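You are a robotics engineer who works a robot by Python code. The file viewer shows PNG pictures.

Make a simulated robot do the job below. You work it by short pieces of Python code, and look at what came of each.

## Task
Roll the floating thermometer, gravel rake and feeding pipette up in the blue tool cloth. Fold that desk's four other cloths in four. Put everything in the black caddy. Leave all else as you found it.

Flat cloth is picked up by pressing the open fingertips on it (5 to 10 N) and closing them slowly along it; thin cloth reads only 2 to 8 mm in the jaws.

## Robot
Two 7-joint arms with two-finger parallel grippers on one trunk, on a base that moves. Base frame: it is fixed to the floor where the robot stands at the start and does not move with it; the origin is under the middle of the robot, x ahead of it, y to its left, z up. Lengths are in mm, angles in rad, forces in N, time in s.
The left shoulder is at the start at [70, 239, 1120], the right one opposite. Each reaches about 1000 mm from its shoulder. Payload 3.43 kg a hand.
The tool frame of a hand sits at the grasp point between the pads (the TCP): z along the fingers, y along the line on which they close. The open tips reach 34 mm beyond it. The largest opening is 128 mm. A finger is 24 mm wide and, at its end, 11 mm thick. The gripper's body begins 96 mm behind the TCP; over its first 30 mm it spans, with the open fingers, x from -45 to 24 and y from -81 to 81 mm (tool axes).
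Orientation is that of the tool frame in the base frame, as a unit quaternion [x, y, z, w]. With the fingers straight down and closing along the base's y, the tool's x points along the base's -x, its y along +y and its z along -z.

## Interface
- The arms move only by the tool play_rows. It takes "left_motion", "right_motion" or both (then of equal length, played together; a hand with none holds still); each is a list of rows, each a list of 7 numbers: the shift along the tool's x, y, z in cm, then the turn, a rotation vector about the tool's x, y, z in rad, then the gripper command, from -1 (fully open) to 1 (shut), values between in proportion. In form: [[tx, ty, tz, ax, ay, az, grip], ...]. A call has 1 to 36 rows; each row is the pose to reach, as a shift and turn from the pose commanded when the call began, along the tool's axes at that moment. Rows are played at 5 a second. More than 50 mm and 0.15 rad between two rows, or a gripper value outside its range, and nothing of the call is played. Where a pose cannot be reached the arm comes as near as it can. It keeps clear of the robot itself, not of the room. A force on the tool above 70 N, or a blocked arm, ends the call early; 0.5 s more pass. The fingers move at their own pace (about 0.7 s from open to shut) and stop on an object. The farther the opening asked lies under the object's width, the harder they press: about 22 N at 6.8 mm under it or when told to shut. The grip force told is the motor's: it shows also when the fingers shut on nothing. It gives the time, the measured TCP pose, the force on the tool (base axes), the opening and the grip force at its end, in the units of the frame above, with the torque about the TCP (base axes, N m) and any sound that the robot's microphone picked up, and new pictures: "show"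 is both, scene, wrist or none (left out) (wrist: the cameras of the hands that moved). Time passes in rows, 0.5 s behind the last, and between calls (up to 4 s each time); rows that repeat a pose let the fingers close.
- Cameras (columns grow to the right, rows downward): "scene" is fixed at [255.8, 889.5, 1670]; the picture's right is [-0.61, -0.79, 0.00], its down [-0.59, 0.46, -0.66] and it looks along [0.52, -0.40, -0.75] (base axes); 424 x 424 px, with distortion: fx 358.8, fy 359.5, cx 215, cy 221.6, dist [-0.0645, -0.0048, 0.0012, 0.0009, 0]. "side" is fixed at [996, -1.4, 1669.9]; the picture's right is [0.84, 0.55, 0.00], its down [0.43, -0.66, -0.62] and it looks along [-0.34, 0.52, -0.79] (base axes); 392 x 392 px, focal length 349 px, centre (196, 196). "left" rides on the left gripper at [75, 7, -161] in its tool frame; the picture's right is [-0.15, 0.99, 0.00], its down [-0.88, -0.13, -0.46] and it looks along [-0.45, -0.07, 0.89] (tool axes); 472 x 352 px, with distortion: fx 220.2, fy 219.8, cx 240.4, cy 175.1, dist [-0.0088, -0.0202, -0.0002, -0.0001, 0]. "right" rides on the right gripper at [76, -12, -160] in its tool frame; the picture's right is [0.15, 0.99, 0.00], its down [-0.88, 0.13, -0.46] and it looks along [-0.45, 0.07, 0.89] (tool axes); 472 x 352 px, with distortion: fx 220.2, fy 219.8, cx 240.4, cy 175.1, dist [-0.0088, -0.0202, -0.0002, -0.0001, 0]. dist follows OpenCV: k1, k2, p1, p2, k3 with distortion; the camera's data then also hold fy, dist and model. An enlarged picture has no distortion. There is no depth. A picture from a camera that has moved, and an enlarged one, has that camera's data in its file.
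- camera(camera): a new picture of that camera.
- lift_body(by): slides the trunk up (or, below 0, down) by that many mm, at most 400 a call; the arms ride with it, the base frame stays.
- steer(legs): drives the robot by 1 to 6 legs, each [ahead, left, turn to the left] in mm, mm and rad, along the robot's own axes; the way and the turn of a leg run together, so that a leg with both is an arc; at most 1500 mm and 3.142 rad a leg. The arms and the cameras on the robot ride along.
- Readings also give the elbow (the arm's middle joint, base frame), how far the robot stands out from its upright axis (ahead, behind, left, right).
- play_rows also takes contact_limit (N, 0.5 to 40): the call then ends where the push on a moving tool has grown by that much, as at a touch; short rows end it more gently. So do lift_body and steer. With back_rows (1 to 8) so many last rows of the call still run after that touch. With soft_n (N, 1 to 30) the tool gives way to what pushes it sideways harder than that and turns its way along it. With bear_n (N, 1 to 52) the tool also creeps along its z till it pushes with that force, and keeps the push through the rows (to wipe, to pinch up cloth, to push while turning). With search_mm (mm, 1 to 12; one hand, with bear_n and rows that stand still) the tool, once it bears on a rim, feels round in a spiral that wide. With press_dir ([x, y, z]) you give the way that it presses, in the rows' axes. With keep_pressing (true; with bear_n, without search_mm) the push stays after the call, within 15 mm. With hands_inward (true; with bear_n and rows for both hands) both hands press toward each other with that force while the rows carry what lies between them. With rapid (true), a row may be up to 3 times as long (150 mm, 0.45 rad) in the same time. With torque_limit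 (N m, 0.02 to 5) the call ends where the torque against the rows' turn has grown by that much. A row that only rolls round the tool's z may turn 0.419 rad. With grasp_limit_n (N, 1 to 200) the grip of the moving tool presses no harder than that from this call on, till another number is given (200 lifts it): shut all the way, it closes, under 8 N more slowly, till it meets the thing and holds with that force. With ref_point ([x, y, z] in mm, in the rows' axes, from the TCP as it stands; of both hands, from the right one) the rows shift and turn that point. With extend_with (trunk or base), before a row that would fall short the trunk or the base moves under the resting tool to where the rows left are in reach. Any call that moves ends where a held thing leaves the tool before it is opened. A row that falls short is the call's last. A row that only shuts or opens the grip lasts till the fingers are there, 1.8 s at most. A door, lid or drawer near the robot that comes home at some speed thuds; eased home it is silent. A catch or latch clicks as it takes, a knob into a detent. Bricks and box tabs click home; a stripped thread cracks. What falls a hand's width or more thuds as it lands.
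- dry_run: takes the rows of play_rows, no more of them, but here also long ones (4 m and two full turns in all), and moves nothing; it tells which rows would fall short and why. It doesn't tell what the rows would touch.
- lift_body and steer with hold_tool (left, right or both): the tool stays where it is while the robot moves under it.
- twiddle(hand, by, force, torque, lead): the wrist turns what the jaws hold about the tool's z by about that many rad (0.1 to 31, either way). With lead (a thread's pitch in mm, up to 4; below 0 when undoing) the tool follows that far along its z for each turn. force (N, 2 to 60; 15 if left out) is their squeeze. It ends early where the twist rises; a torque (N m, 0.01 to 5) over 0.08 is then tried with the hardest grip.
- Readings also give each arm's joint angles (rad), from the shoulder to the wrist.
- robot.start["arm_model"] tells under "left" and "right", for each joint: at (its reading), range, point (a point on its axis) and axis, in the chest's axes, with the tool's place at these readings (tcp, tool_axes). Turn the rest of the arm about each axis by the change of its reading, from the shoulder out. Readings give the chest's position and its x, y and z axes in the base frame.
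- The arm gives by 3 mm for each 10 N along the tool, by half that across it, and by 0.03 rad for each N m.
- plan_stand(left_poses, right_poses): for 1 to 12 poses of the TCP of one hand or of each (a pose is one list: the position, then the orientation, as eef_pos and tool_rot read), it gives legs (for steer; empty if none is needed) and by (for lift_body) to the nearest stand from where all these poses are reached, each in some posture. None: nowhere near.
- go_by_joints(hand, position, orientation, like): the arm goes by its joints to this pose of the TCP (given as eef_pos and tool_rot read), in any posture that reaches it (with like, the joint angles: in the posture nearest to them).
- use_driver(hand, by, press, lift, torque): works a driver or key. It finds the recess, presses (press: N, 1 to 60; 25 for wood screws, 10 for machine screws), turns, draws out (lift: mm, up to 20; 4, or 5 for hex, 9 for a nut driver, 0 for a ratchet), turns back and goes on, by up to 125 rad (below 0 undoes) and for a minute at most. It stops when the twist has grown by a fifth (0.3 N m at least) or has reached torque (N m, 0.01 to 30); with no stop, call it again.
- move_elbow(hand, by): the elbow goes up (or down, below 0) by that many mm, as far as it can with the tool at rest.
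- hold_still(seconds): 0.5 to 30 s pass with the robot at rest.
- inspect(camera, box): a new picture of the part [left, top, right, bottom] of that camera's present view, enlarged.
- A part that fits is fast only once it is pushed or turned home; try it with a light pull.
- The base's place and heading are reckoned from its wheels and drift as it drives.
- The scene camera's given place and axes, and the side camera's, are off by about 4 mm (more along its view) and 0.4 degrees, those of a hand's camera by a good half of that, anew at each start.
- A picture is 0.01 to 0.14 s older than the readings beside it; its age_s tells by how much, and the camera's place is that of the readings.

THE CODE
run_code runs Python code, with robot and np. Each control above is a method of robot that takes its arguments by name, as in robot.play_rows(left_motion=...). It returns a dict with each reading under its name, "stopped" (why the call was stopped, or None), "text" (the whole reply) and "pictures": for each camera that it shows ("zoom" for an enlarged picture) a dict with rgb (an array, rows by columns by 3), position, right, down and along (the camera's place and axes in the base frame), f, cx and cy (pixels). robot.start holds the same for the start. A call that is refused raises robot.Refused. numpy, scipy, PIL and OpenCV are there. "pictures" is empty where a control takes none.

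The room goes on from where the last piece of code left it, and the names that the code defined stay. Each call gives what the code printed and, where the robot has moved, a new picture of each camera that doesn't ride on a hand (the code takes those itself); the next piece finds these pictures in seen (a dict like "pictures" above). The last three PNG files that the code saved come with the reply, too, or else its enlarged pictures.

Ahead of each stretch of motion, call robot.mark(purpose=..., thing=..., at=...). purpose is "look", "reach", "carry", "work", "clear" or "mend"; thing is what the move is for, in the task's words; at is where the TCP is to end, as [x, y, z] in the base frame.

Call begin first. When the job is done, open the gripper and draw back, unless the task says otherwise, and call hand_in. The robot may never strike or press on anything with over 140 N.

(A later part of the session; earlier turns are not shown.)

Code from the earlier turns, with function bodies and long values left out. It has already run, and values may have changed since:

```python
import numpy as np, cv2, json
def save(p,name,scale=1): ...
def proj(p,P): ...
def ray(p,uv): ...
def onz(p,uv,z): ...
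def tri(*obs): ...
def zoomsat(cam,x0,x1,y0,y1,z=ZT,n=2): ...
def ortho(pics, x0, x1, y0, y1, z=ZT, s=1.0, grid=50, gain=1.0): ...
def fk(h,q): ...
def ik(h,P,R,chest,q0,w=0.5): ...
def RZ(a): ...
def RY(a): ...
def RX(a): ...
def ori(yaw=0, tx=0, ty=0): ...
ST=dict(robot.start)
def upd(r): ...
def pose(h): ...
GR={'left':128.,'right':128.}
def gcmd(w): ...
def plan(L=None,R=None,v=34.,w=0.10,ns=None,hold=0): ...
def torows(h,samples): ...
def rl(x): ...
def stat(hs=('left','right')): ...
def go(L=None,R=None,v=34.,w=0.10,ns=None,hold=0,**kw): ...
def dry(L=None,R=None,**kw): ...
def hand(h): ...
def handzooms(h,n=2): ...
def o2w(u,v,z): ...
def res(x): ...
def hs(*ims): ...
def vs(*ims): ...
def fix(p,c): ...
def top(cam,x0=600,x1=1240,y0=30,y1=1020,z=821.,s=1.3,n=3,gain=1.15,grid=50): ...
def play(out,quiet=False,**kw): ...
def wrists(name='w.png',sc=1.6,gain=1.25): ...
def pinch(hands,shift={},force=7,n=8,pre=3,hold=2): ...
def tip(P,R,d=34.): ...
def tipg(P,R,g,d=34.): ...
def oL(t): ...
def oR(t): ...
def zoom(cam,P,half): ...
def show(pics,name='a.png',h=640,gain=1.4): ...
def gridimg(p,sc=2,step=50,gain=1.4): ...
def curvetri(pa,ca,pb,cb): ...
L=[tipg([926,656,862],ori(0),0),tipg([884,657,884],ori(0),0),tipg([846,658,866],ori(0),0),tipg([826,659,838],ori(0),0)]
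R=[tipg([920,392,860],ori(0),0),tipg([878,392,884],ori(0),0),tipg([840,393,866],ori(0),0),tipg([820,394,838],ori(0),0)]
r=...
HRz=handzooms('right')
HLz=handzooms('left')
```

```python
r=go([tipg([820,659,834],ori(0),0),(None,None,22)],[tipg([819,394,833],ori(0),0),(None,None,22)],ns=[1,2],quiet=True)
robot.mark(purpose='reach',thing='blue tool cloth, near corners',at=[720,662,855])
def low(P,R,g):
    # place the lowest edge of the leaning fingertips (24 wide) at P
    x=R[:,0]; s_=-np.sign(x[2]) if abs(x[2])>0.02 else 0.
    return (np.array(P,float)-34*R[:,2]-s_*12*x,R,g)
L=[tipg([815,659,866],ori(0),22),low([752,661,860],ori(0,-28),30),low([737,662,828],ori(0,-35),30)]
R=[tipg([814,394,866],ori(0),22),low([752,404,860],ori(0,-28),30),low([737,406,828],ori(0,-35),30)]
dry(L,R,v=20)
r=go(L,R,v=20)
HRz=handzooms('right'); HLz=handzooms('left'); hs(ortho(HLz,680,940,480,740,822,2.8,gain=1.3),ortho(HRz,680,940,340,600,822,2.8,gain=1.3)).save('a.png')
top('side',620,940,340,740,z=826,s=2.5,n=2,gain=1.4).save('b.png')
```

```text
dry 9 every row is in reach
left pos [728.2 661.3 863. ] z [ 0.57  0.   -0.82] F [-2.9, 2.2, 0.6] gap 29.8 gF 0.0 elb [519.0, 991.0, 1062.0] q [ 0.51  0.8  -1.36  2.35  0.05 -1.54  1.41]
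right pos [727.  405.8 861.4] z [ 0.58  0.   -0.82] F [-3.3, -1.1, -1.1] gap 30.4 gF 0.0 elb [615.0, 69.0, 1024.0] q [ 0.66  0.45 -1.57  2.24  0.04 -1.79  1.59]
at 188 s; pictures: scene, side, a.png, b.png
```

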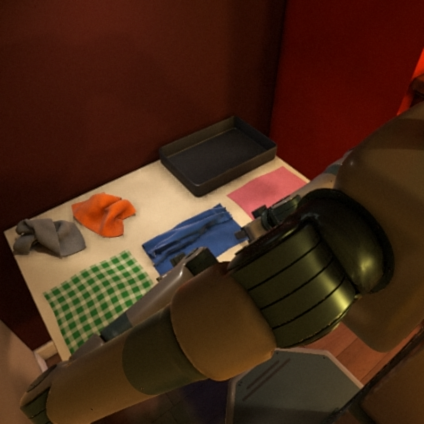

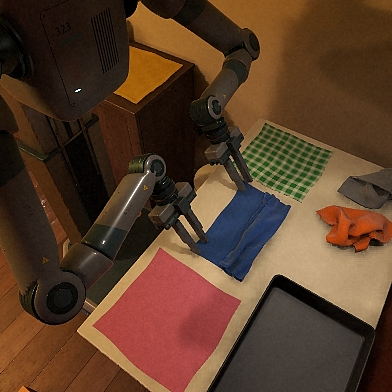

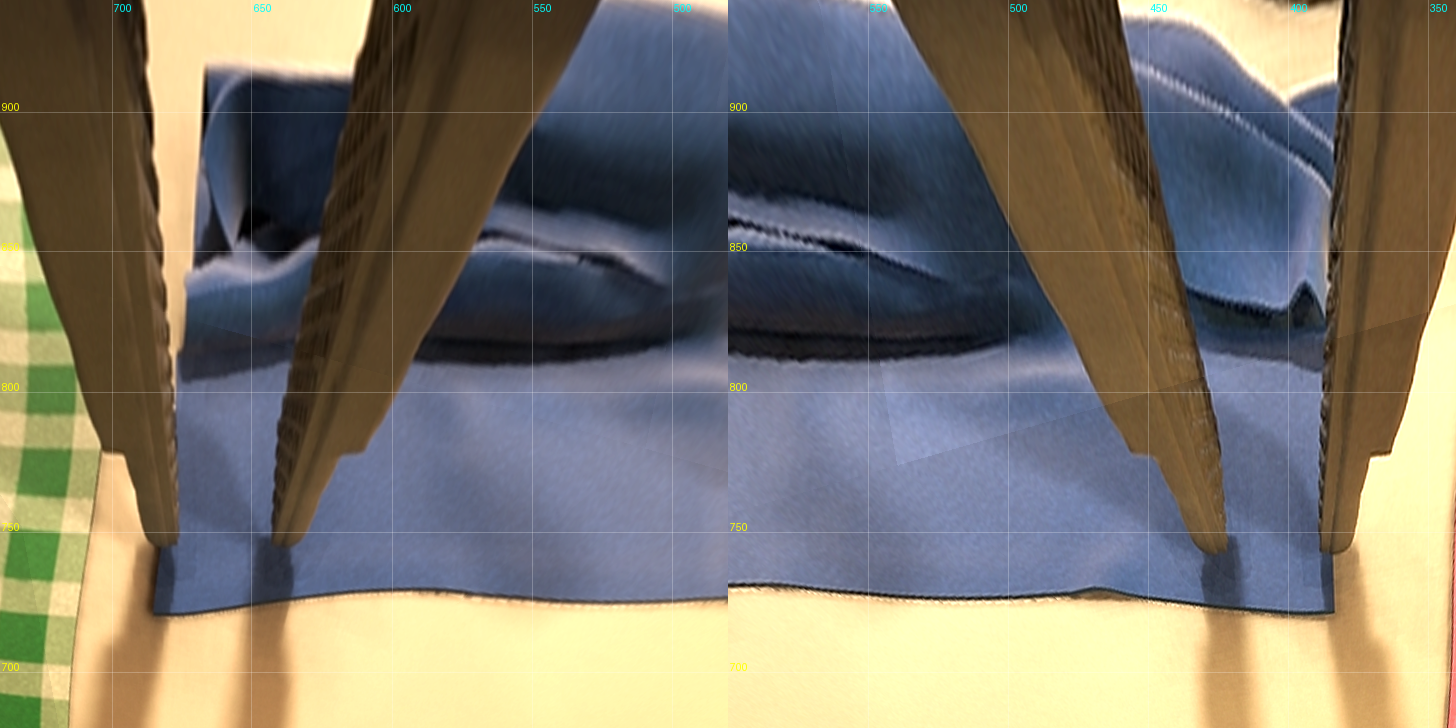

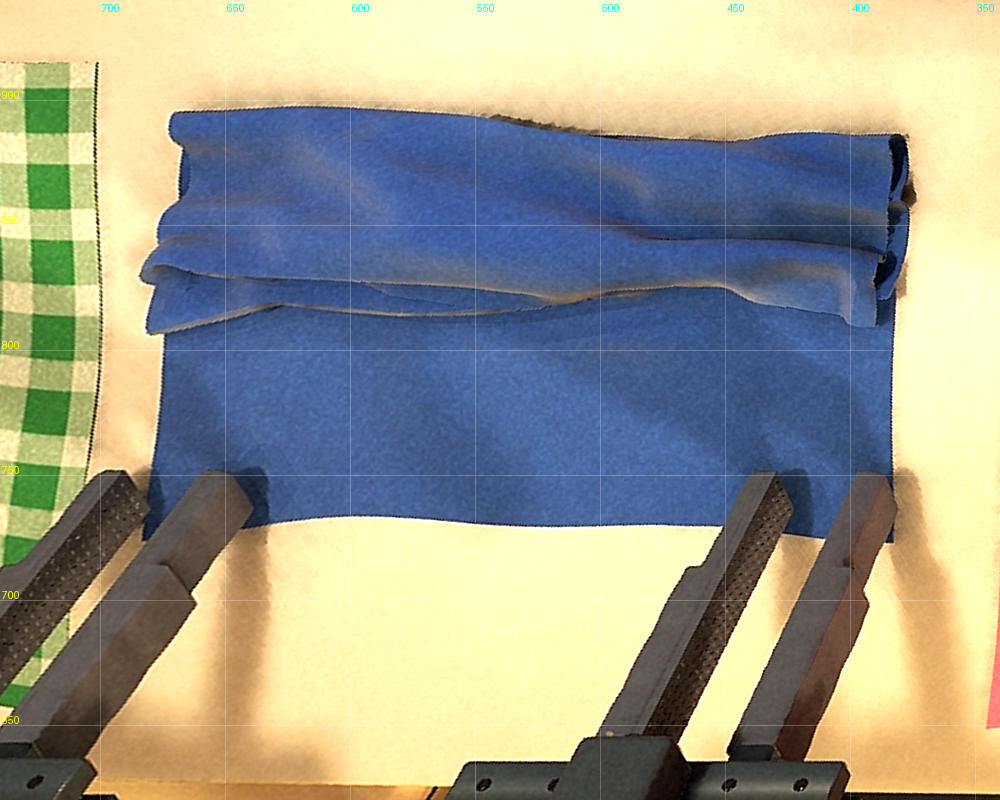

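```python
def pinch(hands,shift={},force=7,n=7,pre=3,hold=2):
    out={}; kw={}
    for h in hands:
        p,R=pose(h); g=GR[h]; d=np.array(shift.get(h,(0,0,0)),float)
        out[h]=[(p,R,g)]*pre+[(p+d*(i+1)/n,R,g*(1-(i+1)/n)) for i in range(n)]+[(p+d,R,0.)]*hold
        if R[2,2]>-0.995: kw['press_dir']=[round(float(a),4) for a in R.T@np.array([0,0,-1.])]
    return play(out,bear_n=force,**kw)
r=go([low([734,661,823],ori(0,-35),30)],[low([734,407,823],ori(0,-35),30)],ns=[1],quiet=True)
r=pinch(['left','right'],shift={'left':(0,-14,0),'right':(0,14,0)})
robot.mark(purpose='work',thing='blue tool cloth, draw it straight',at=[640,647,875])
if min(ST['left_finger_gap'],ST['right_finger_gap'])>1:
    r=go([low([715,647,836],ori(0,-33),0),low([672,647,840],ori(0,-25),0)],[low([715,421,836],ori(0,-33),0),low([672,421,840],ori(0,-25),0)],v=10)
wrists()
top('side',620,940,340,740,z=826,s=2.5,n=2,gain=1.4).save('b.png')
```

```text
left pos [723.9 648.3 855.7] z [ 0.58 -0.   -0.82] F [-3.1, 4.3, 6.1] gap 7.8 gF 11.6 elb [519.0, 979.0, 1050.0] q [ 0.49  0.76 -1.37  2.33  0.02 -1.55  1.41]
right pos [725.2 420.  856.1] z [ 0.58 -0.   -0.82] F [-3.5, -2.7, 8.0] gap 2.5 gF 4.6 elb [618.0, 84.0, 1019.0] q [ 0.66  0.42 -1.57  2.2   0.04 -1.8   1.6 ]
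left pos [668.9 646.4 874.4] z [ 0.42 -0.   -0.91] F [-2.5, 2.2, 0.9] gap 7.8 gF 12.0 elb [519.0, 979.0, 1049.0] q [ 0.49  0.76 -1.33  2.46  0.22 -1.71  1.41]
right pos [668.  421.7 872.6] z [ 0.42  0.   -0.91] F [-2.1, -1.3, -1.3] gap 2.5 gF 4.1 elb [611.0, 95.0, 1008.0] q [ 0.63  0.39 -1.52  2.32  0.22 -1.94  1.61]
at 193 s; pictures: scene, side, w.png, b.png
```

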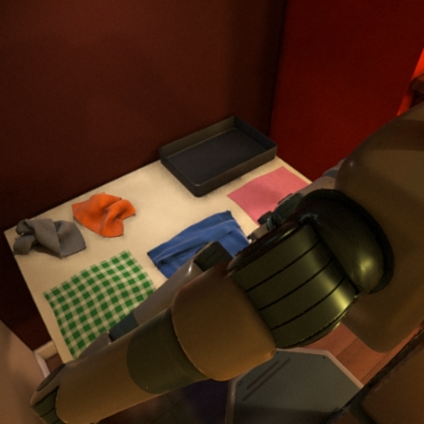

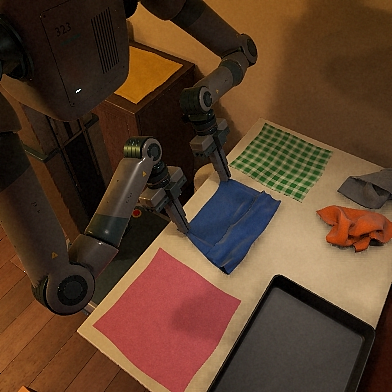

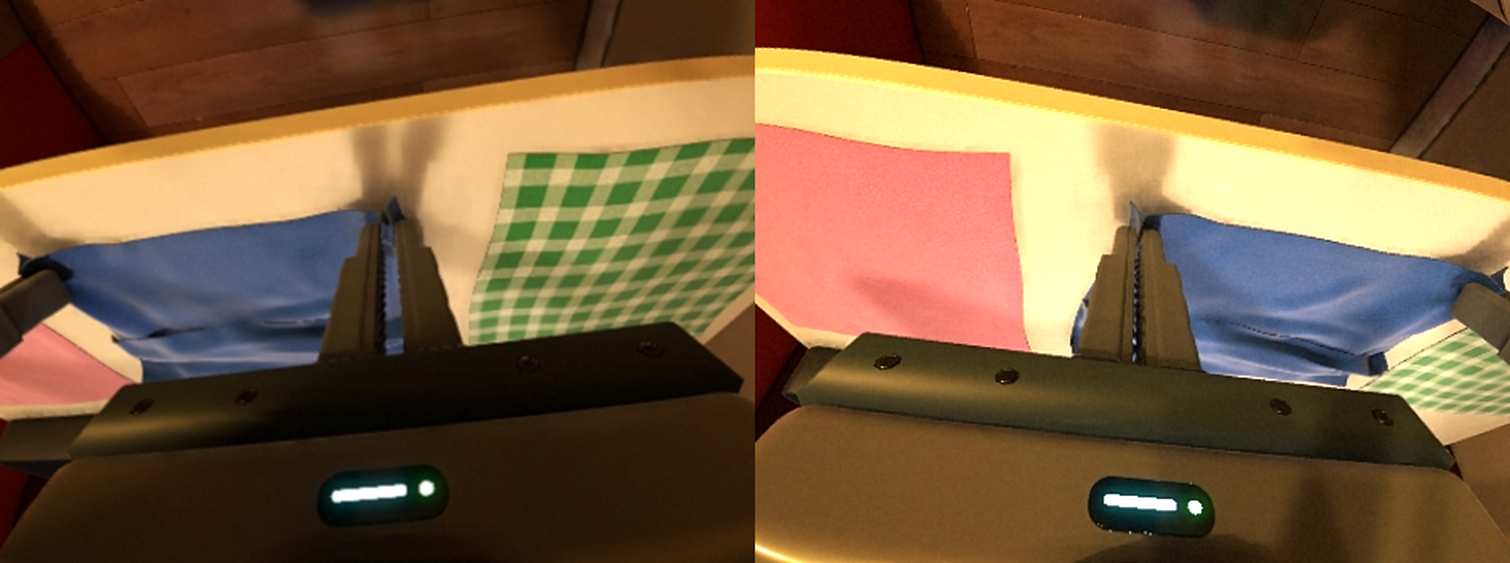

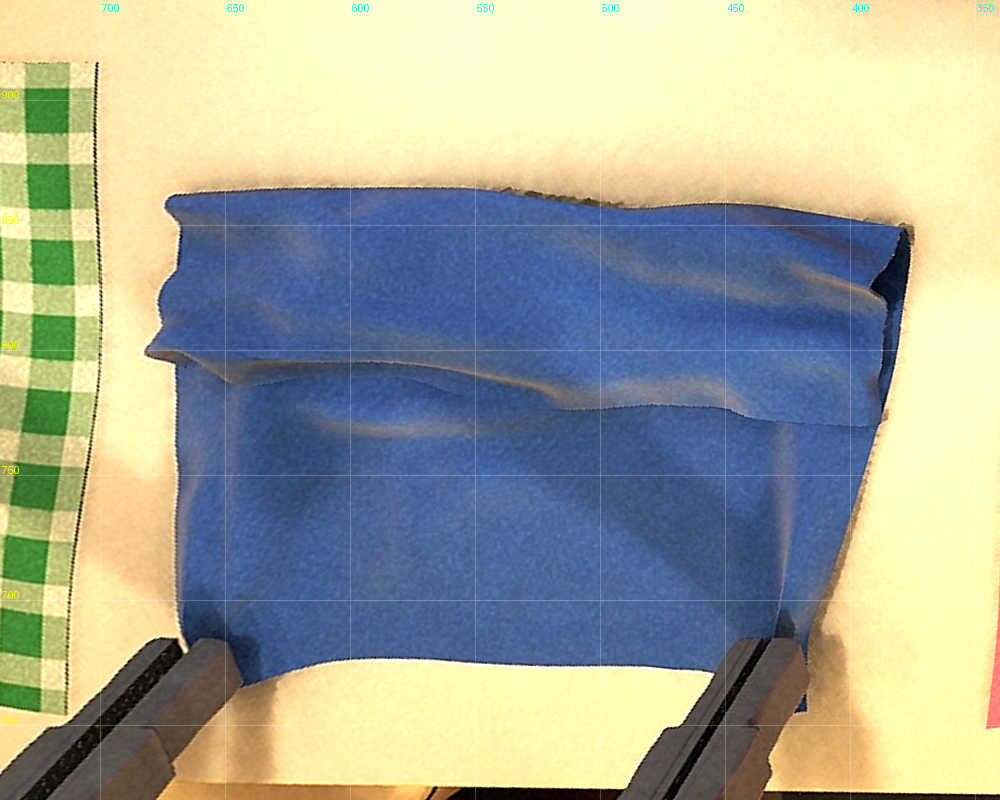

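```python
robot.mark(purpose='work',thing='blue tool cloth, wind it round the tools',at=[895,647,890])
path=[(630,846,-8),(668,905,0),(742,943,12),(815,925,28),(868,874,40)]
L=[low([x,648,z],ori(0,t),0) for x,z,t in path]; R=[low([x-2,420,z],ori(0,t),0) for x,z,t in path]
def pin(P,R,g,dx=0.,dz=34.): # tool point (dx,0,dz) at P
    return (np.array(P,float)-dz*R[:,2]-dx*R[:,0],R,g)
L=[pin([x,648,z],ori(0,t),0,10) for x,z,t in path]; R=[pin([x-2,420,z],ori(0,t),0,10) for x,z,t in path]
dry(L,R,v=20)
r=go(L,R,v=20)
wrists()
show([zoom('side',[800,450,840],50),zoom('scene',[800,500,840],50)],'b.png',640,gain=1.5)
```

```text
dry 22 every row is in reach
left pos [897.3 648.6 893.1] z [-0.65 -0.   -0.76] F [-2.5, 1.5, -0.2] gap 7.4 gF 10.5 elb [753.0, 785.0, 1184.0] q [ 1.2   0.25 -1.54  0.78  1.71 -1.87  0.55]
right pos [895.7 419.2 893.9] z [-0.64  0.   -0.77] F [-0.8, -0.6, -1.2] gap 2.5 gF 4.7 elb [764.0, 247.0, 1174.0] q [ 1.17  0.04 -1.44  0.65  1.65 -1.87  0.66]
at 199 s; pictures: scene, side, w.png, b.png
```

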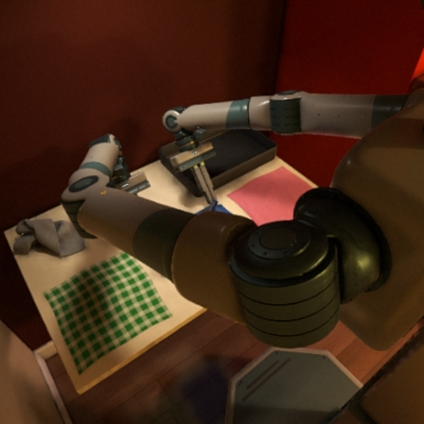

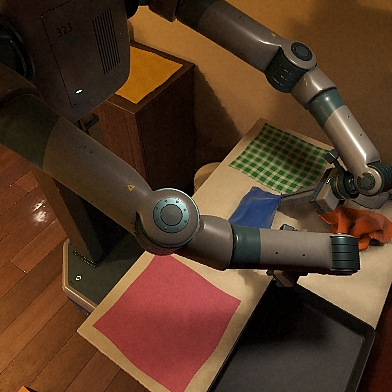

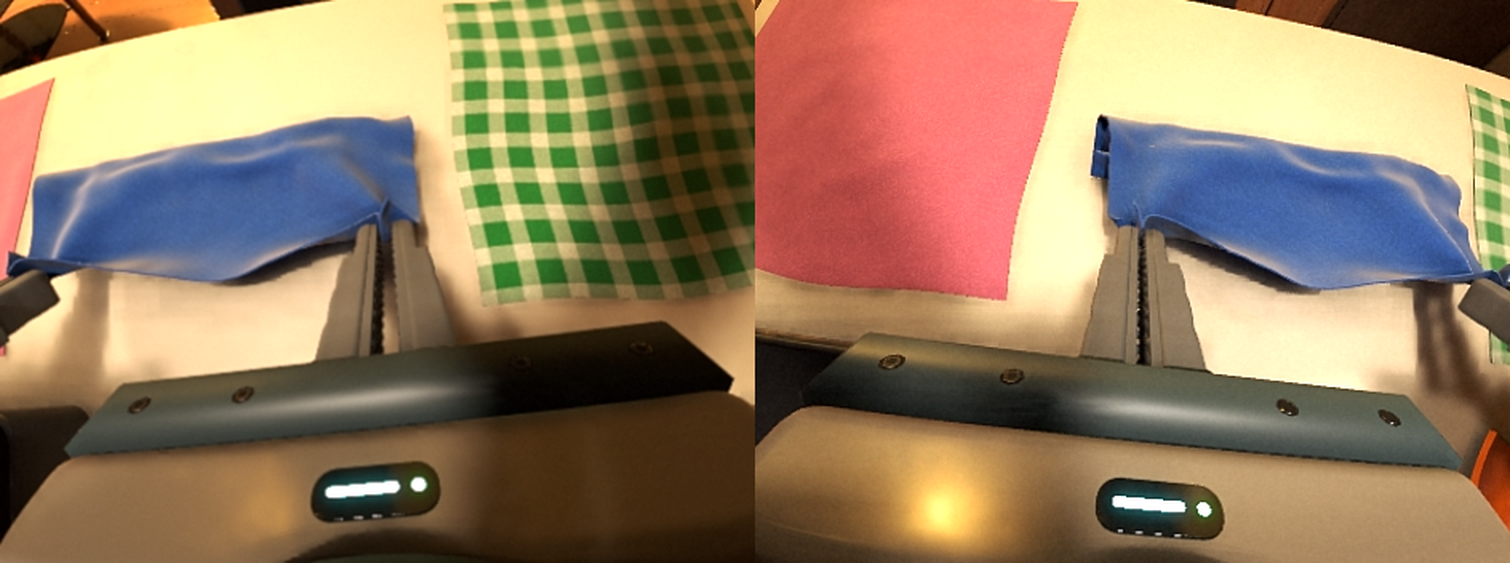

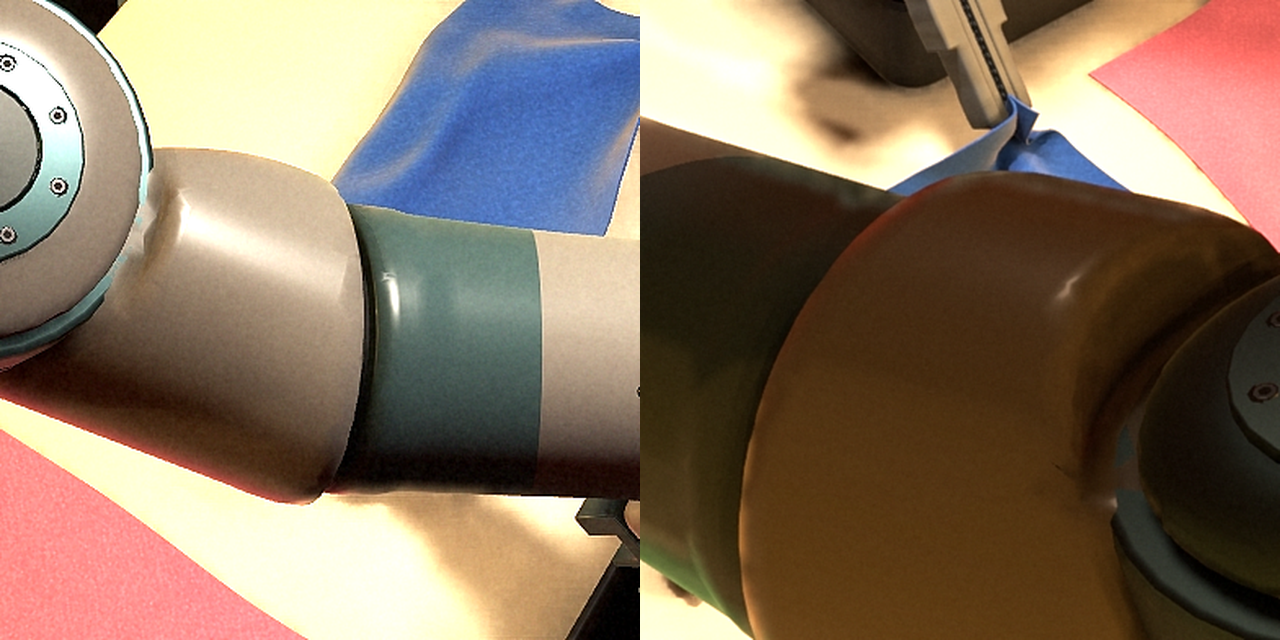

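```python
HRz=handzooms('right'); HLz=handzooms('left'); vs(ortho(HLz,700,920,340,720,832,2.8,gain=1.3),ortho(HRz,700,920,340,720,832,2.8,gain=1.3)).save('a.png')
show([zoom('right',[790,390,830],35),zoom('left',[790,670,830],35)],'b.png',560,gain=1.6)
```

```text
at 199 s; pictures: a.png, b.png
```

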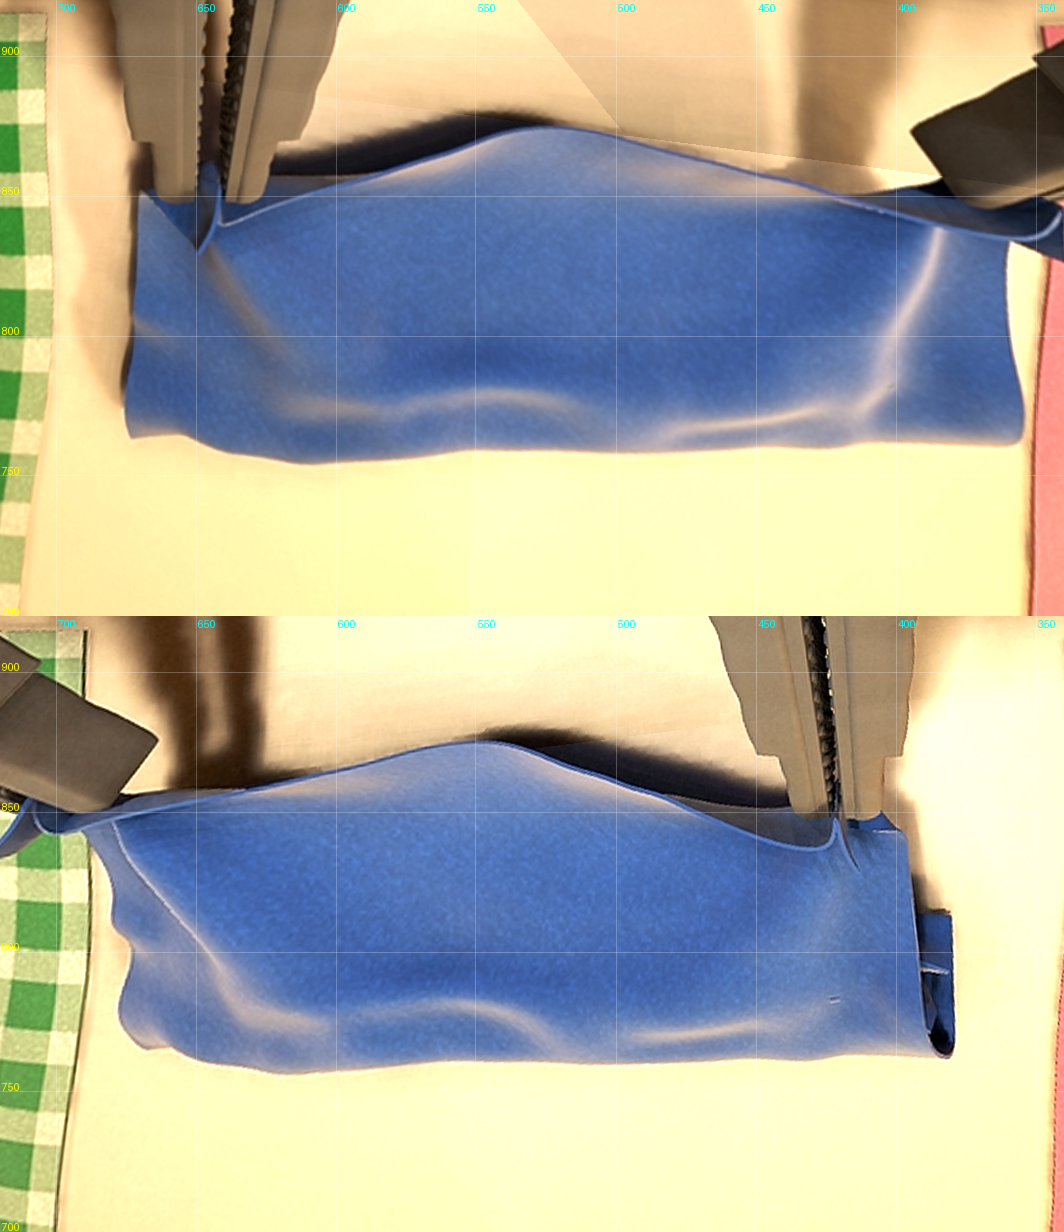

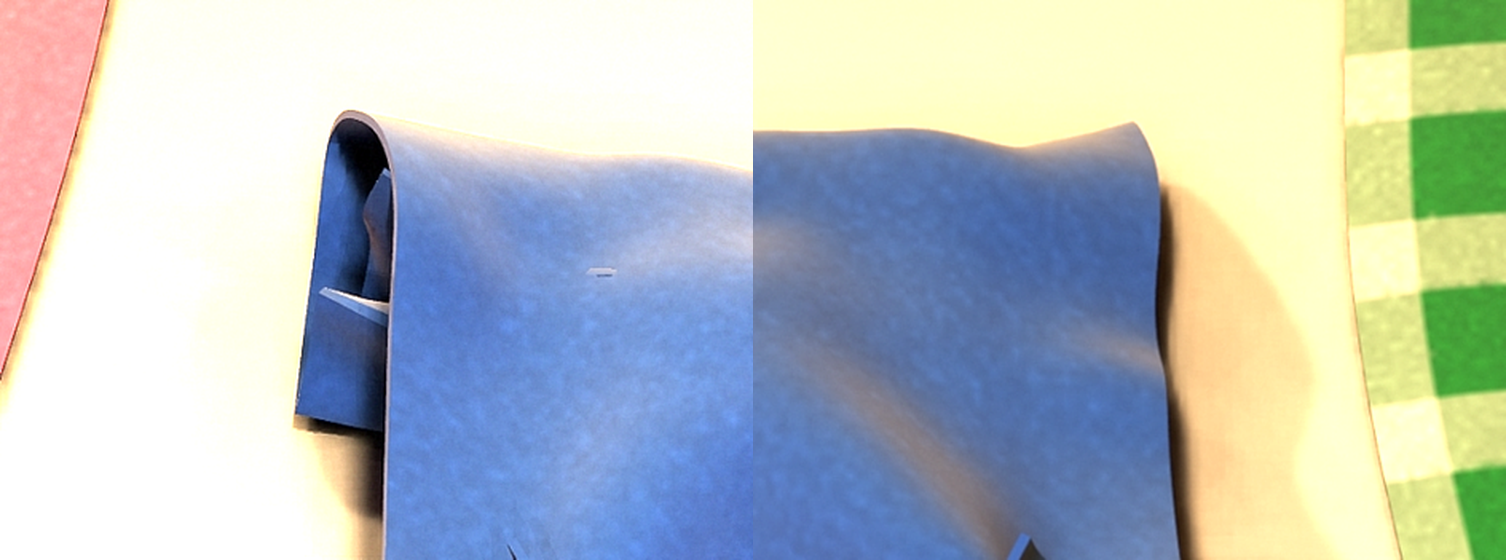

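```python
L=[pin([882,655,848],ori(0,42),0,10),pin([880,657,838],ori(0,42),0,10),pin([880,657,838],ori(0,42),24,10)]
R=[pin([880,411,848],ori(0,42),0,10),pin([878,409,838],ori(0,42),0,10),pin([878,409,838],ori(0,42),24,10)]
r=go(L,R,ns=[3,2,2])
robot.mark(purpose='reach',thing='the roll',at=[790,585,910])
YW=0.
L=[pin([905,657,872],ori(0,38),24,10),tipg([850,640,900],ori(-40,15),60),tipg([790,592,885],oL(0),84)]
R=[pin([900,409,875],ori(0,38),24,10),tipg([850,425,900],ori(40,15),60),tipg([790,468,885],oR(0),84)]
dry(L,R,w=0.115)
r=go(L,R,w=0.115)
HRz=handzooms('right'); HLz=handzooms('left'); hs(ortho(HLz,700,940,480,740,835,2.8,gain=1.3),ortho(HRz,700,940,340,600,835,2.8,gain=1.3)).save('a.png')
show([zoom('side',[800,420,840],35)],'b.png',640,gain=1.5)
```

```text
> right hand out of reach, approached as far as the arm can: row 2 (row 2: the arm is stretched; short by 4.0 mm and 0.0 rad)
left pos [908.7 652.7 875.8] z [-0.66  0.   -0.75] F [-2.7, 0.9, -0.2] gap 7.4 gF 10.8 elb [757.0, 745.0, 1177.0] q [ 1.18  0.16 -1.56  0.55  1.68 -1.89  0.39]
right pos [906.5 415.3 878.2] z [-0.66  0.   -0.75] F [-0.9, -0.9, -0.9] gap 2.5 gF 4.7 elb [751.0, 342.0, 1184.0] q [ 1.18 -0.19 -1.45  0.11  1.56 -1.9   0.33]
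dry 17 every row is in reach
left pos [789.5 592.2 919.4] z [-0. -0. -1.] F [-0.4, 0.3, -0.7] gap 84.0 gF 0.1 elb [709.0, 918.0, 1207.0] q [ 1.22  0.58 -1.64  2.    1.19 -1.46 -0.13]
right pos [786.8 467.4 920.1] z [ 0. -0. -1.] F [-0.1, 0.1, -0.8] gap 83.7 gF 0.0 elb [759.0, 131.0, 1188.0] q [ 1.21  0.31 -1.62  1.87  1.18 -1.52  0.03]
at 206 s; pictures: scene, side, a.png, b.png
```

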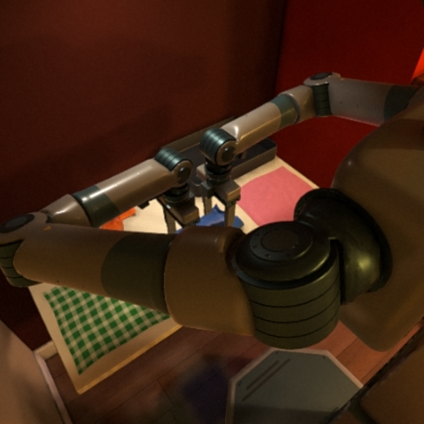

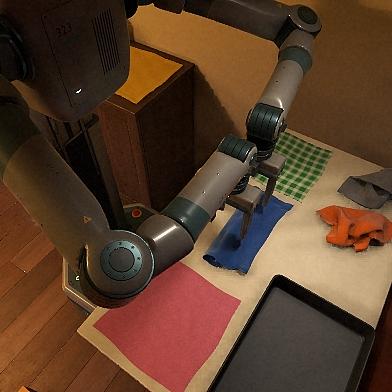

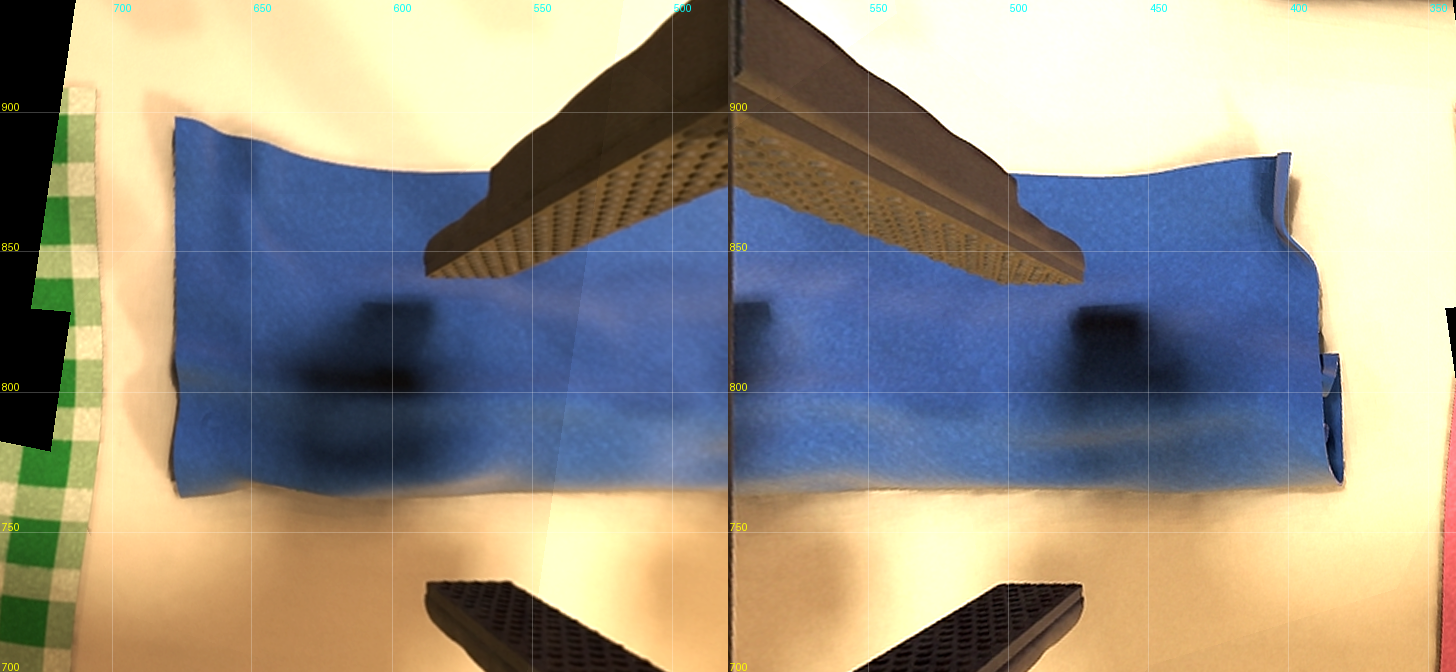

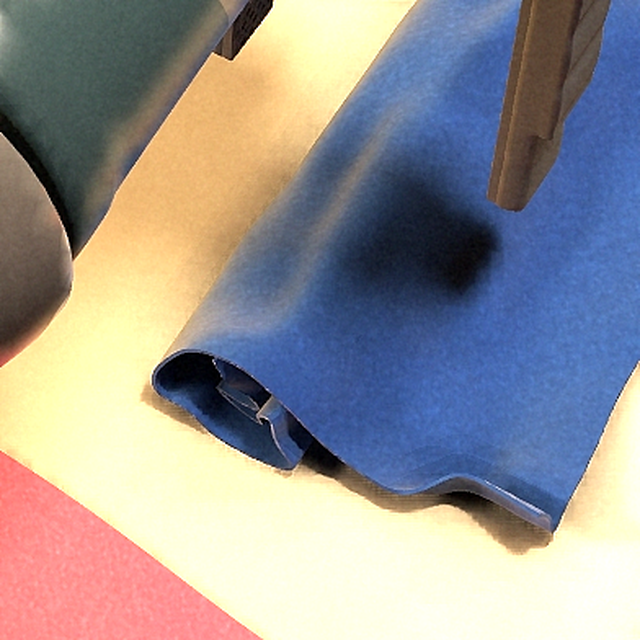

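```python
class Halt(Exception): pass
def play(out,quiet=False,ok=False,**kw):
    N=len(next(iter(out.values()))); nc=int(np.ceil(N/36)); edges=np.linspace(0,N,nc+1).round().astype(int)
    for a,b in zip(edges[:-1],edges[1:]):
        r=upd(robot.play_rows(**{h+'_motion':rl(torows(h,s[a:b])) for h,s in out.items()},**kw))
        extra=[x for x in r['text'].split('\n') if not any(x.startswith(k) for k in ('clock','left_','right_','trunk t','robot x','stands','chest','left joints allow','right joints allow'))]
        bad=bool(r['stopped']) or 'out of reach' in r['text']
        for h,s in out.items():
            if not bad: GR[h]=s[b-1][2]
            else: GR[h]=0. if ST[h+'_grasp_force']>2 else float(ST[h+'_finger_gap'])
        if extra: print('  >',' | '.join(extra))
        if bad:
            stat(out.keys())
            if ok or 'contact_limit' in kw: return r
            raise Halt()
    if not quiet: stat(out.keys())
    return r
robot.mark(purpose='work',thing='the roll',at=[791,590,857])
r=go([tipg([793,588,840],oL(0),76),tipg([792,588,823.2],oL(0),70)],[tipg([793,466,840],oR(0),76),tipg([792,466,823.2],oR(0),70)],ns=[3,3],quiet=True)
r=go([(None,None,0)],[(None,None,0)],ns=[1],hold=2,grasp_limit_n=3.5,ok=True)
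show([zoom('left',[800,610,835],90),zoom('right',[800,440,835],90)],'a.png',640,gain=1.4)
show([zoom('side',[800,410,835],30)],'b.png',600)
```

```text
left pos [792.3 587.6 857.6] z [ 0.   -0.01 -1.  ] F [-0.7, 1.1, 1.6] gap 41.9 gF 2.6 elb [703.0, 906.0, 1176.0] q [ 1.14  0.55 -1.69  1.9   1.1  -1.37 -0.17]
right pos [791.8 465.3 857.7] z [-0.  0. -1.] F [0.7, -0.5, 0.8] gap 46.2 gF 4.2 elb [745.0, 134.0, 1155.0] q [ 1.12  0.3  -1.67  1.76  1.1  -1.44 -0.04]
at 210 s; pictures: scene, side, a.png, b.png
```

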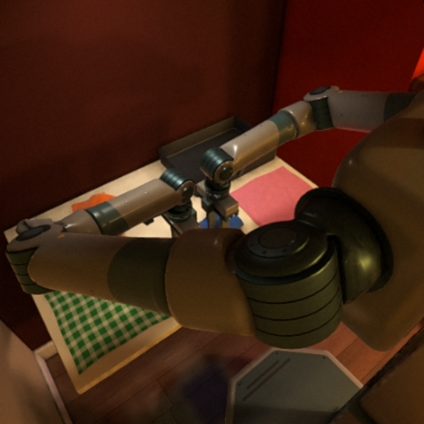

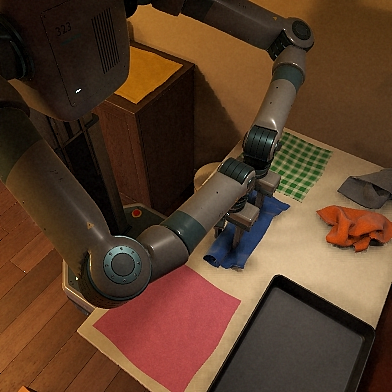

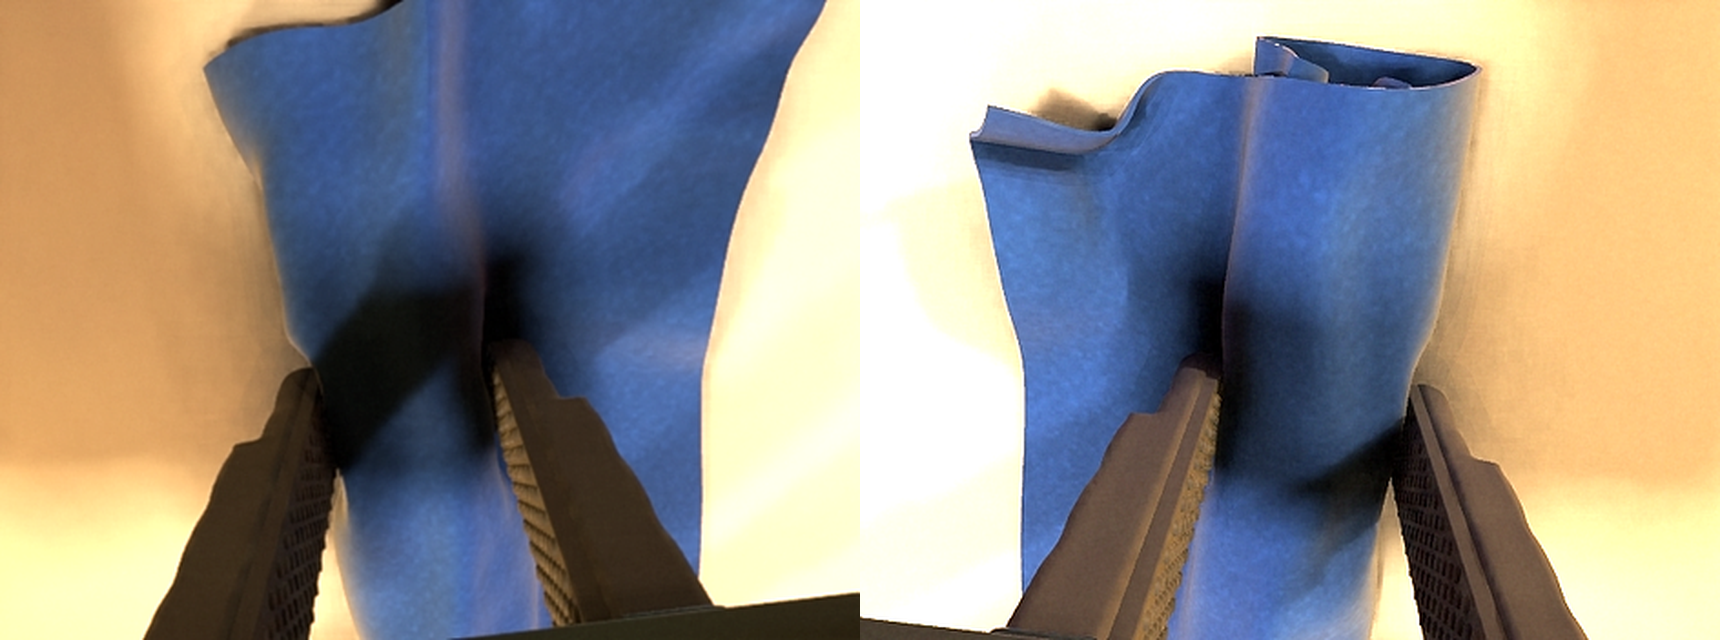

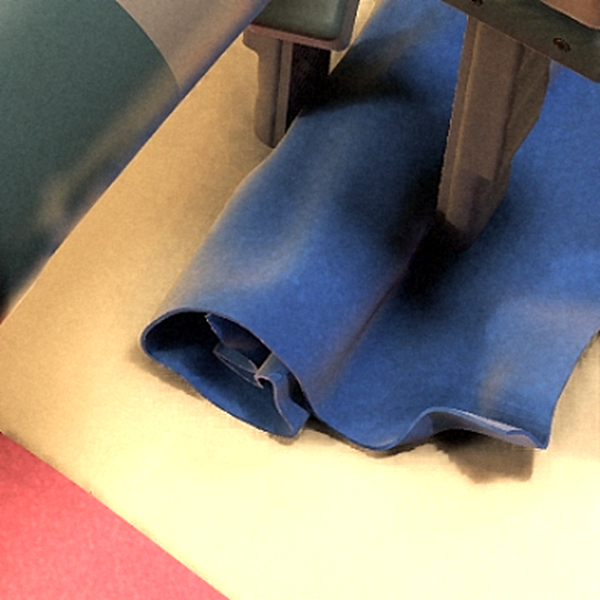

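```python
robot.mark(purpose='work',thing='the roll, onto its end',at=[705,588,860])
L=[tipg([792,588,848],oL(0),0),tipg([770,588,876],oL(0),0)]; R=[tipg([792,466,848],oR(0),0),tipg([770,466,876],oR(0),0)]
r=go(L,R,v=9)
show([zoom('side',[780,410,860],35),zoom('right',[780,440,870],80)],'a.png',600,gain=1.4)
dry([tipg([650,588,876],oL(0),0),tipg([705,588,826],oL(0),0)],[tipg([650,466,876],oR(0),0),tipg([705,466,826],oR(0),0)])
```

```text
left pos [770.4 587.9 909.9] z [-0.  0. -1.] F [0.6, 0.7, -0.9] gap 40.6 gF 3.7 elb [707.0, 915.0, 1198.0] q [ 1.2   0.58 -1.66  2.04  1.15 -1.47 -0.08]
right pos [770.8 466.  909.8] z [-0.  0. -1.] F [-0.3, -0.2, -1.5] gap 45.9 gF 3.9 elb [754.0, 128.0, 1176.0] q [ 1.18  0.32 -1.63  1.9   1.15 -1.52  0.05]
dry 7 every row is in reach
at 212 s; pictures: scene, side, a.png
```

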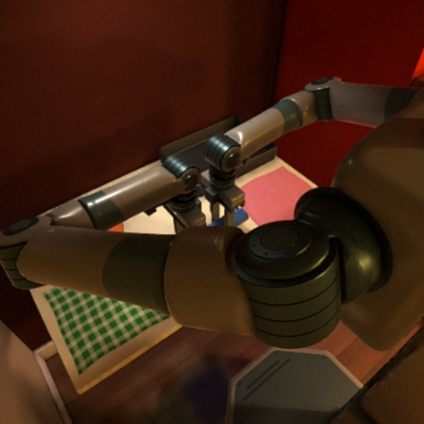

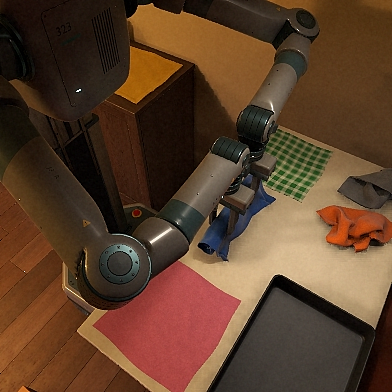

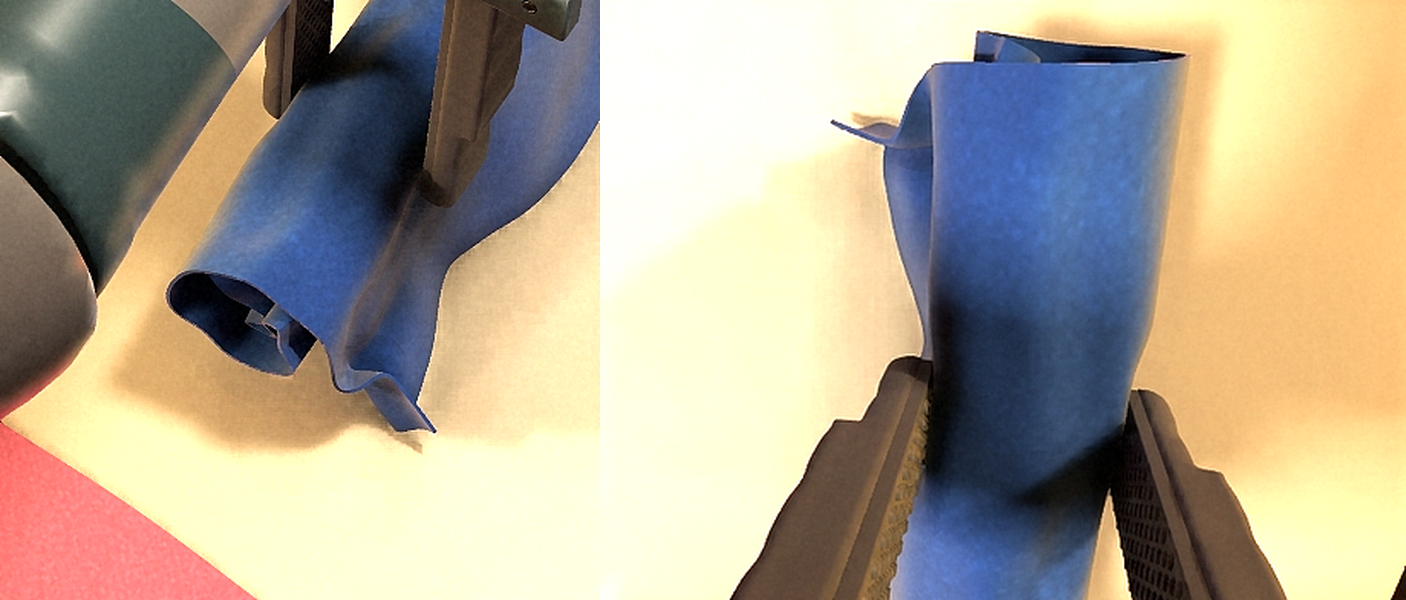

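```python
path=[(710,886,12),(652,888,28),(650,876,28)]
L=[tipg([x,588,z],oL(t),0) for x,z,t in path]; R=[tipg([x,466,z],oR(t),0) for x,z,t in path]
dry(L,R,v=18)
r=go(L,R,v=18)
show([zoom('side',[665,420,860],35),zoom('right',[665,430,865],80),zoom('left',[665,630,865],80)],'a.png',500,gain=1.4)
```

```text
dry 8 every row is in reach
left pos [665.4 587.8 906. ] z [-0.47  0.   -0.88] F [0.4, -0.6, -1.6] gap 40.6 gF 4.5 elb [698.0, 911.0, 1174.0] q [ 1.13  0.57 -1.64  1.97  1.58 -1.52 -0.18]
right pos [665.4 466.1 905.8] z [-0.47 -0.   -0.88] F [1.1, -0.3, 0.0] gap 45.9 gF 4.0 elb [737.0, 130.0, 1140.0] q [ 1.08  0.31 -1.57  1.84  1.56 -1.56 -0.03]
at 215 s; pictures: scene, side, a.png
```

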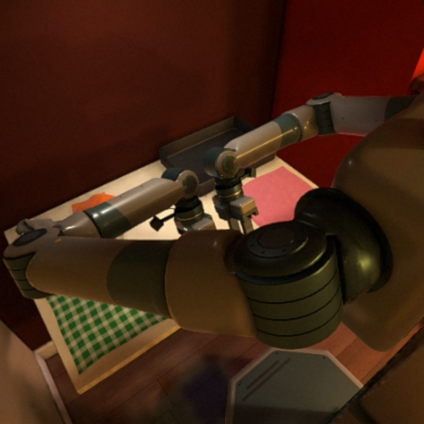

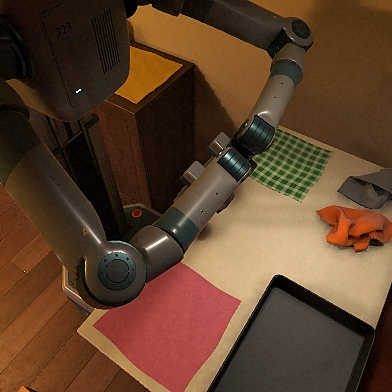

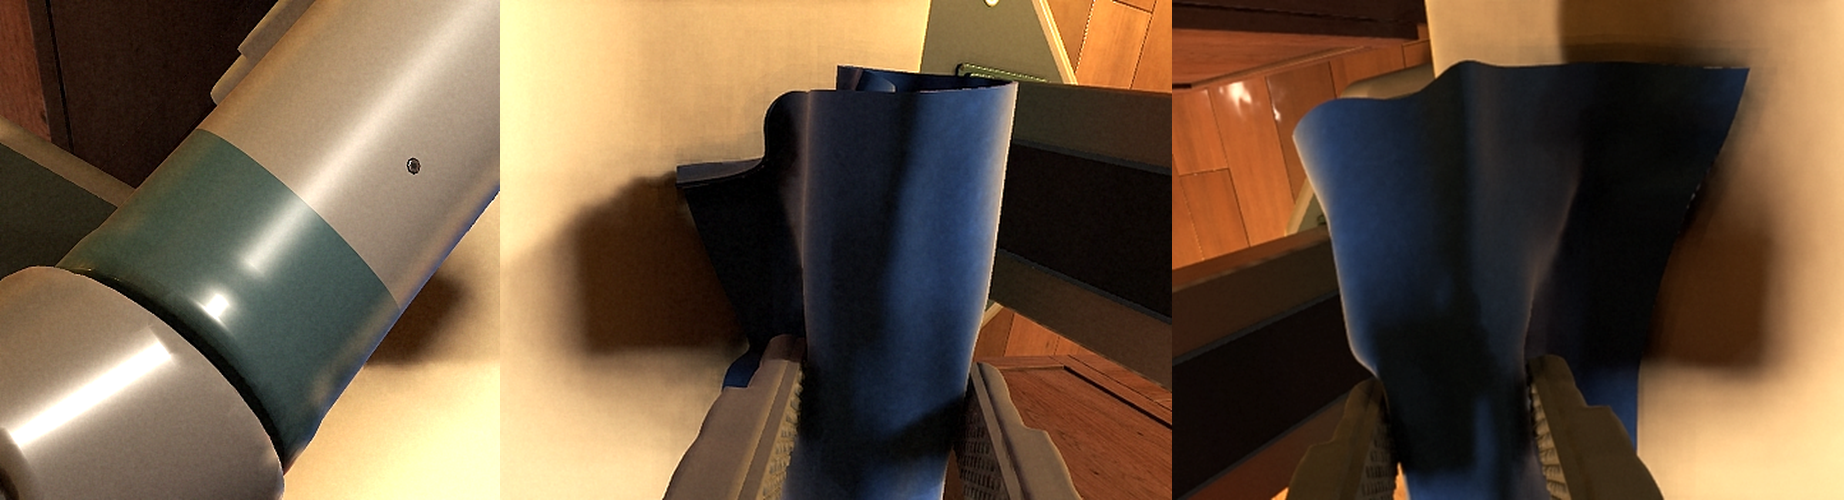

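```python
path=[(672,875,28),(694,868,26)]
L=[tipg([x,588,z],oL(t),0) for x,z,t in path]; R=[tipg([x,466,z],oR(t),0) for x,z,t in path]
r=go(L,R,v=8)
show([zoom('right',[700,430,855],80),zoom('left',[700,630,855],80)],'a.png',600,gain=2.0)
```

```text
left pos [709.2 587.9 899. ] z [-0.44  0.   -0.9 ] F [-0.2, -0.9, -1.5] gap 40.6 gF 4.0 elb [705.0, 903.0, 1178.0] q [ 1.14  0.55 -1.63  1.87  1.57 -1.53 -0.26]
right pos [708.9 465.6 898.6] z [-0.44 -0.   -0.9 ] F [0.8, 0.7, -0.2] gap 45.9 gF 3.8 elb [742.0, 135.0, 1147.0] q [ 1.1   0.3  -1.56  1.73  1.55 -1.57 -0.12]
at 218 s; pictures: scene, side, a.png
```

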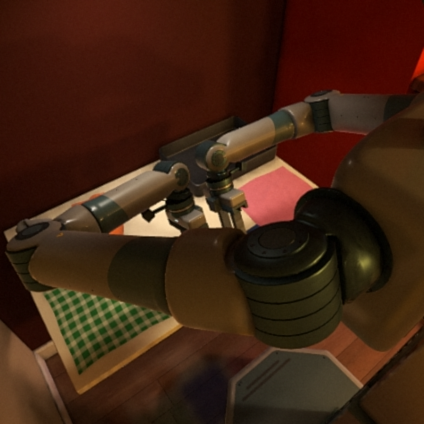

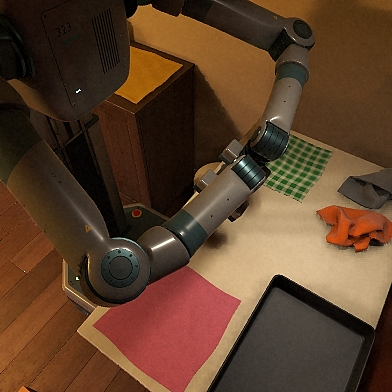

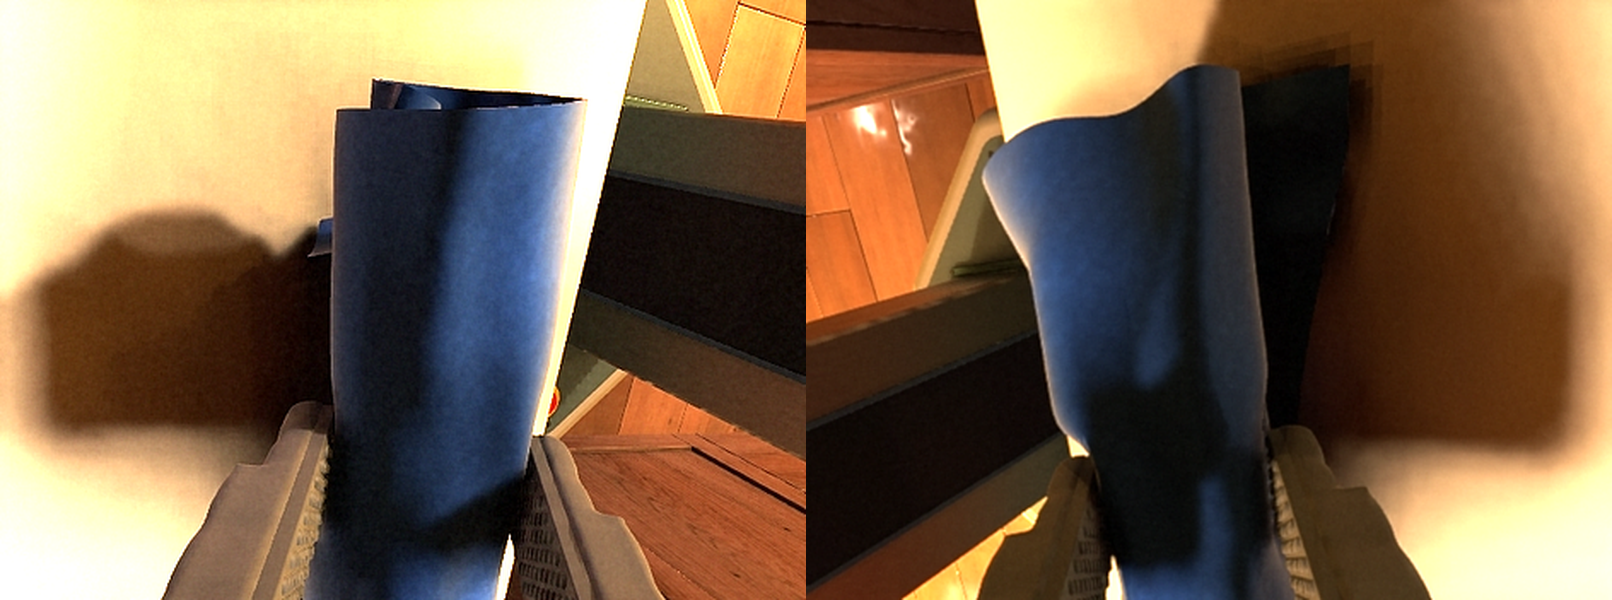

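```python
path=[(713,859,21),(727,843,10),(733,826,0)]
L=[tipg([x,588,z],oL(t),0) for x,z,t in path]; R=[tipg([x,466,z],oR(t),0) for x,z,t in path]
r=go(L,R,v=8)
show([zoom('right',[735,430,835],80),zoom('left',[735,630,835],80)],'a.png',600,gain=1.8)
show([zoom('side',[735,410,835],30)],'b.png',600)
```

```text
left pos [732.8 588.4 860.6] z [ 0.01  0.   -1.  ] F [0.3, 1.1, 0.6] gap 40.6 gF 4.1 elb [691.0, 917.0, 1166.0] q [ 1.11  0.58 -1.72  2.07  1.02 -1.42 -0.02]
right pos [733.2 467.  861.3] z [ 0.  0. -1.] F [-0.8, -0.6, 1.4] gap 45.9 gF 4.2 elb [739.0, 130.0, 1144.0] q [ 1.1   0.31 -1.7   1.93  1.04 -1.48  0.11]
at 222 s; pictures: scene, side, a.png, b.png
```

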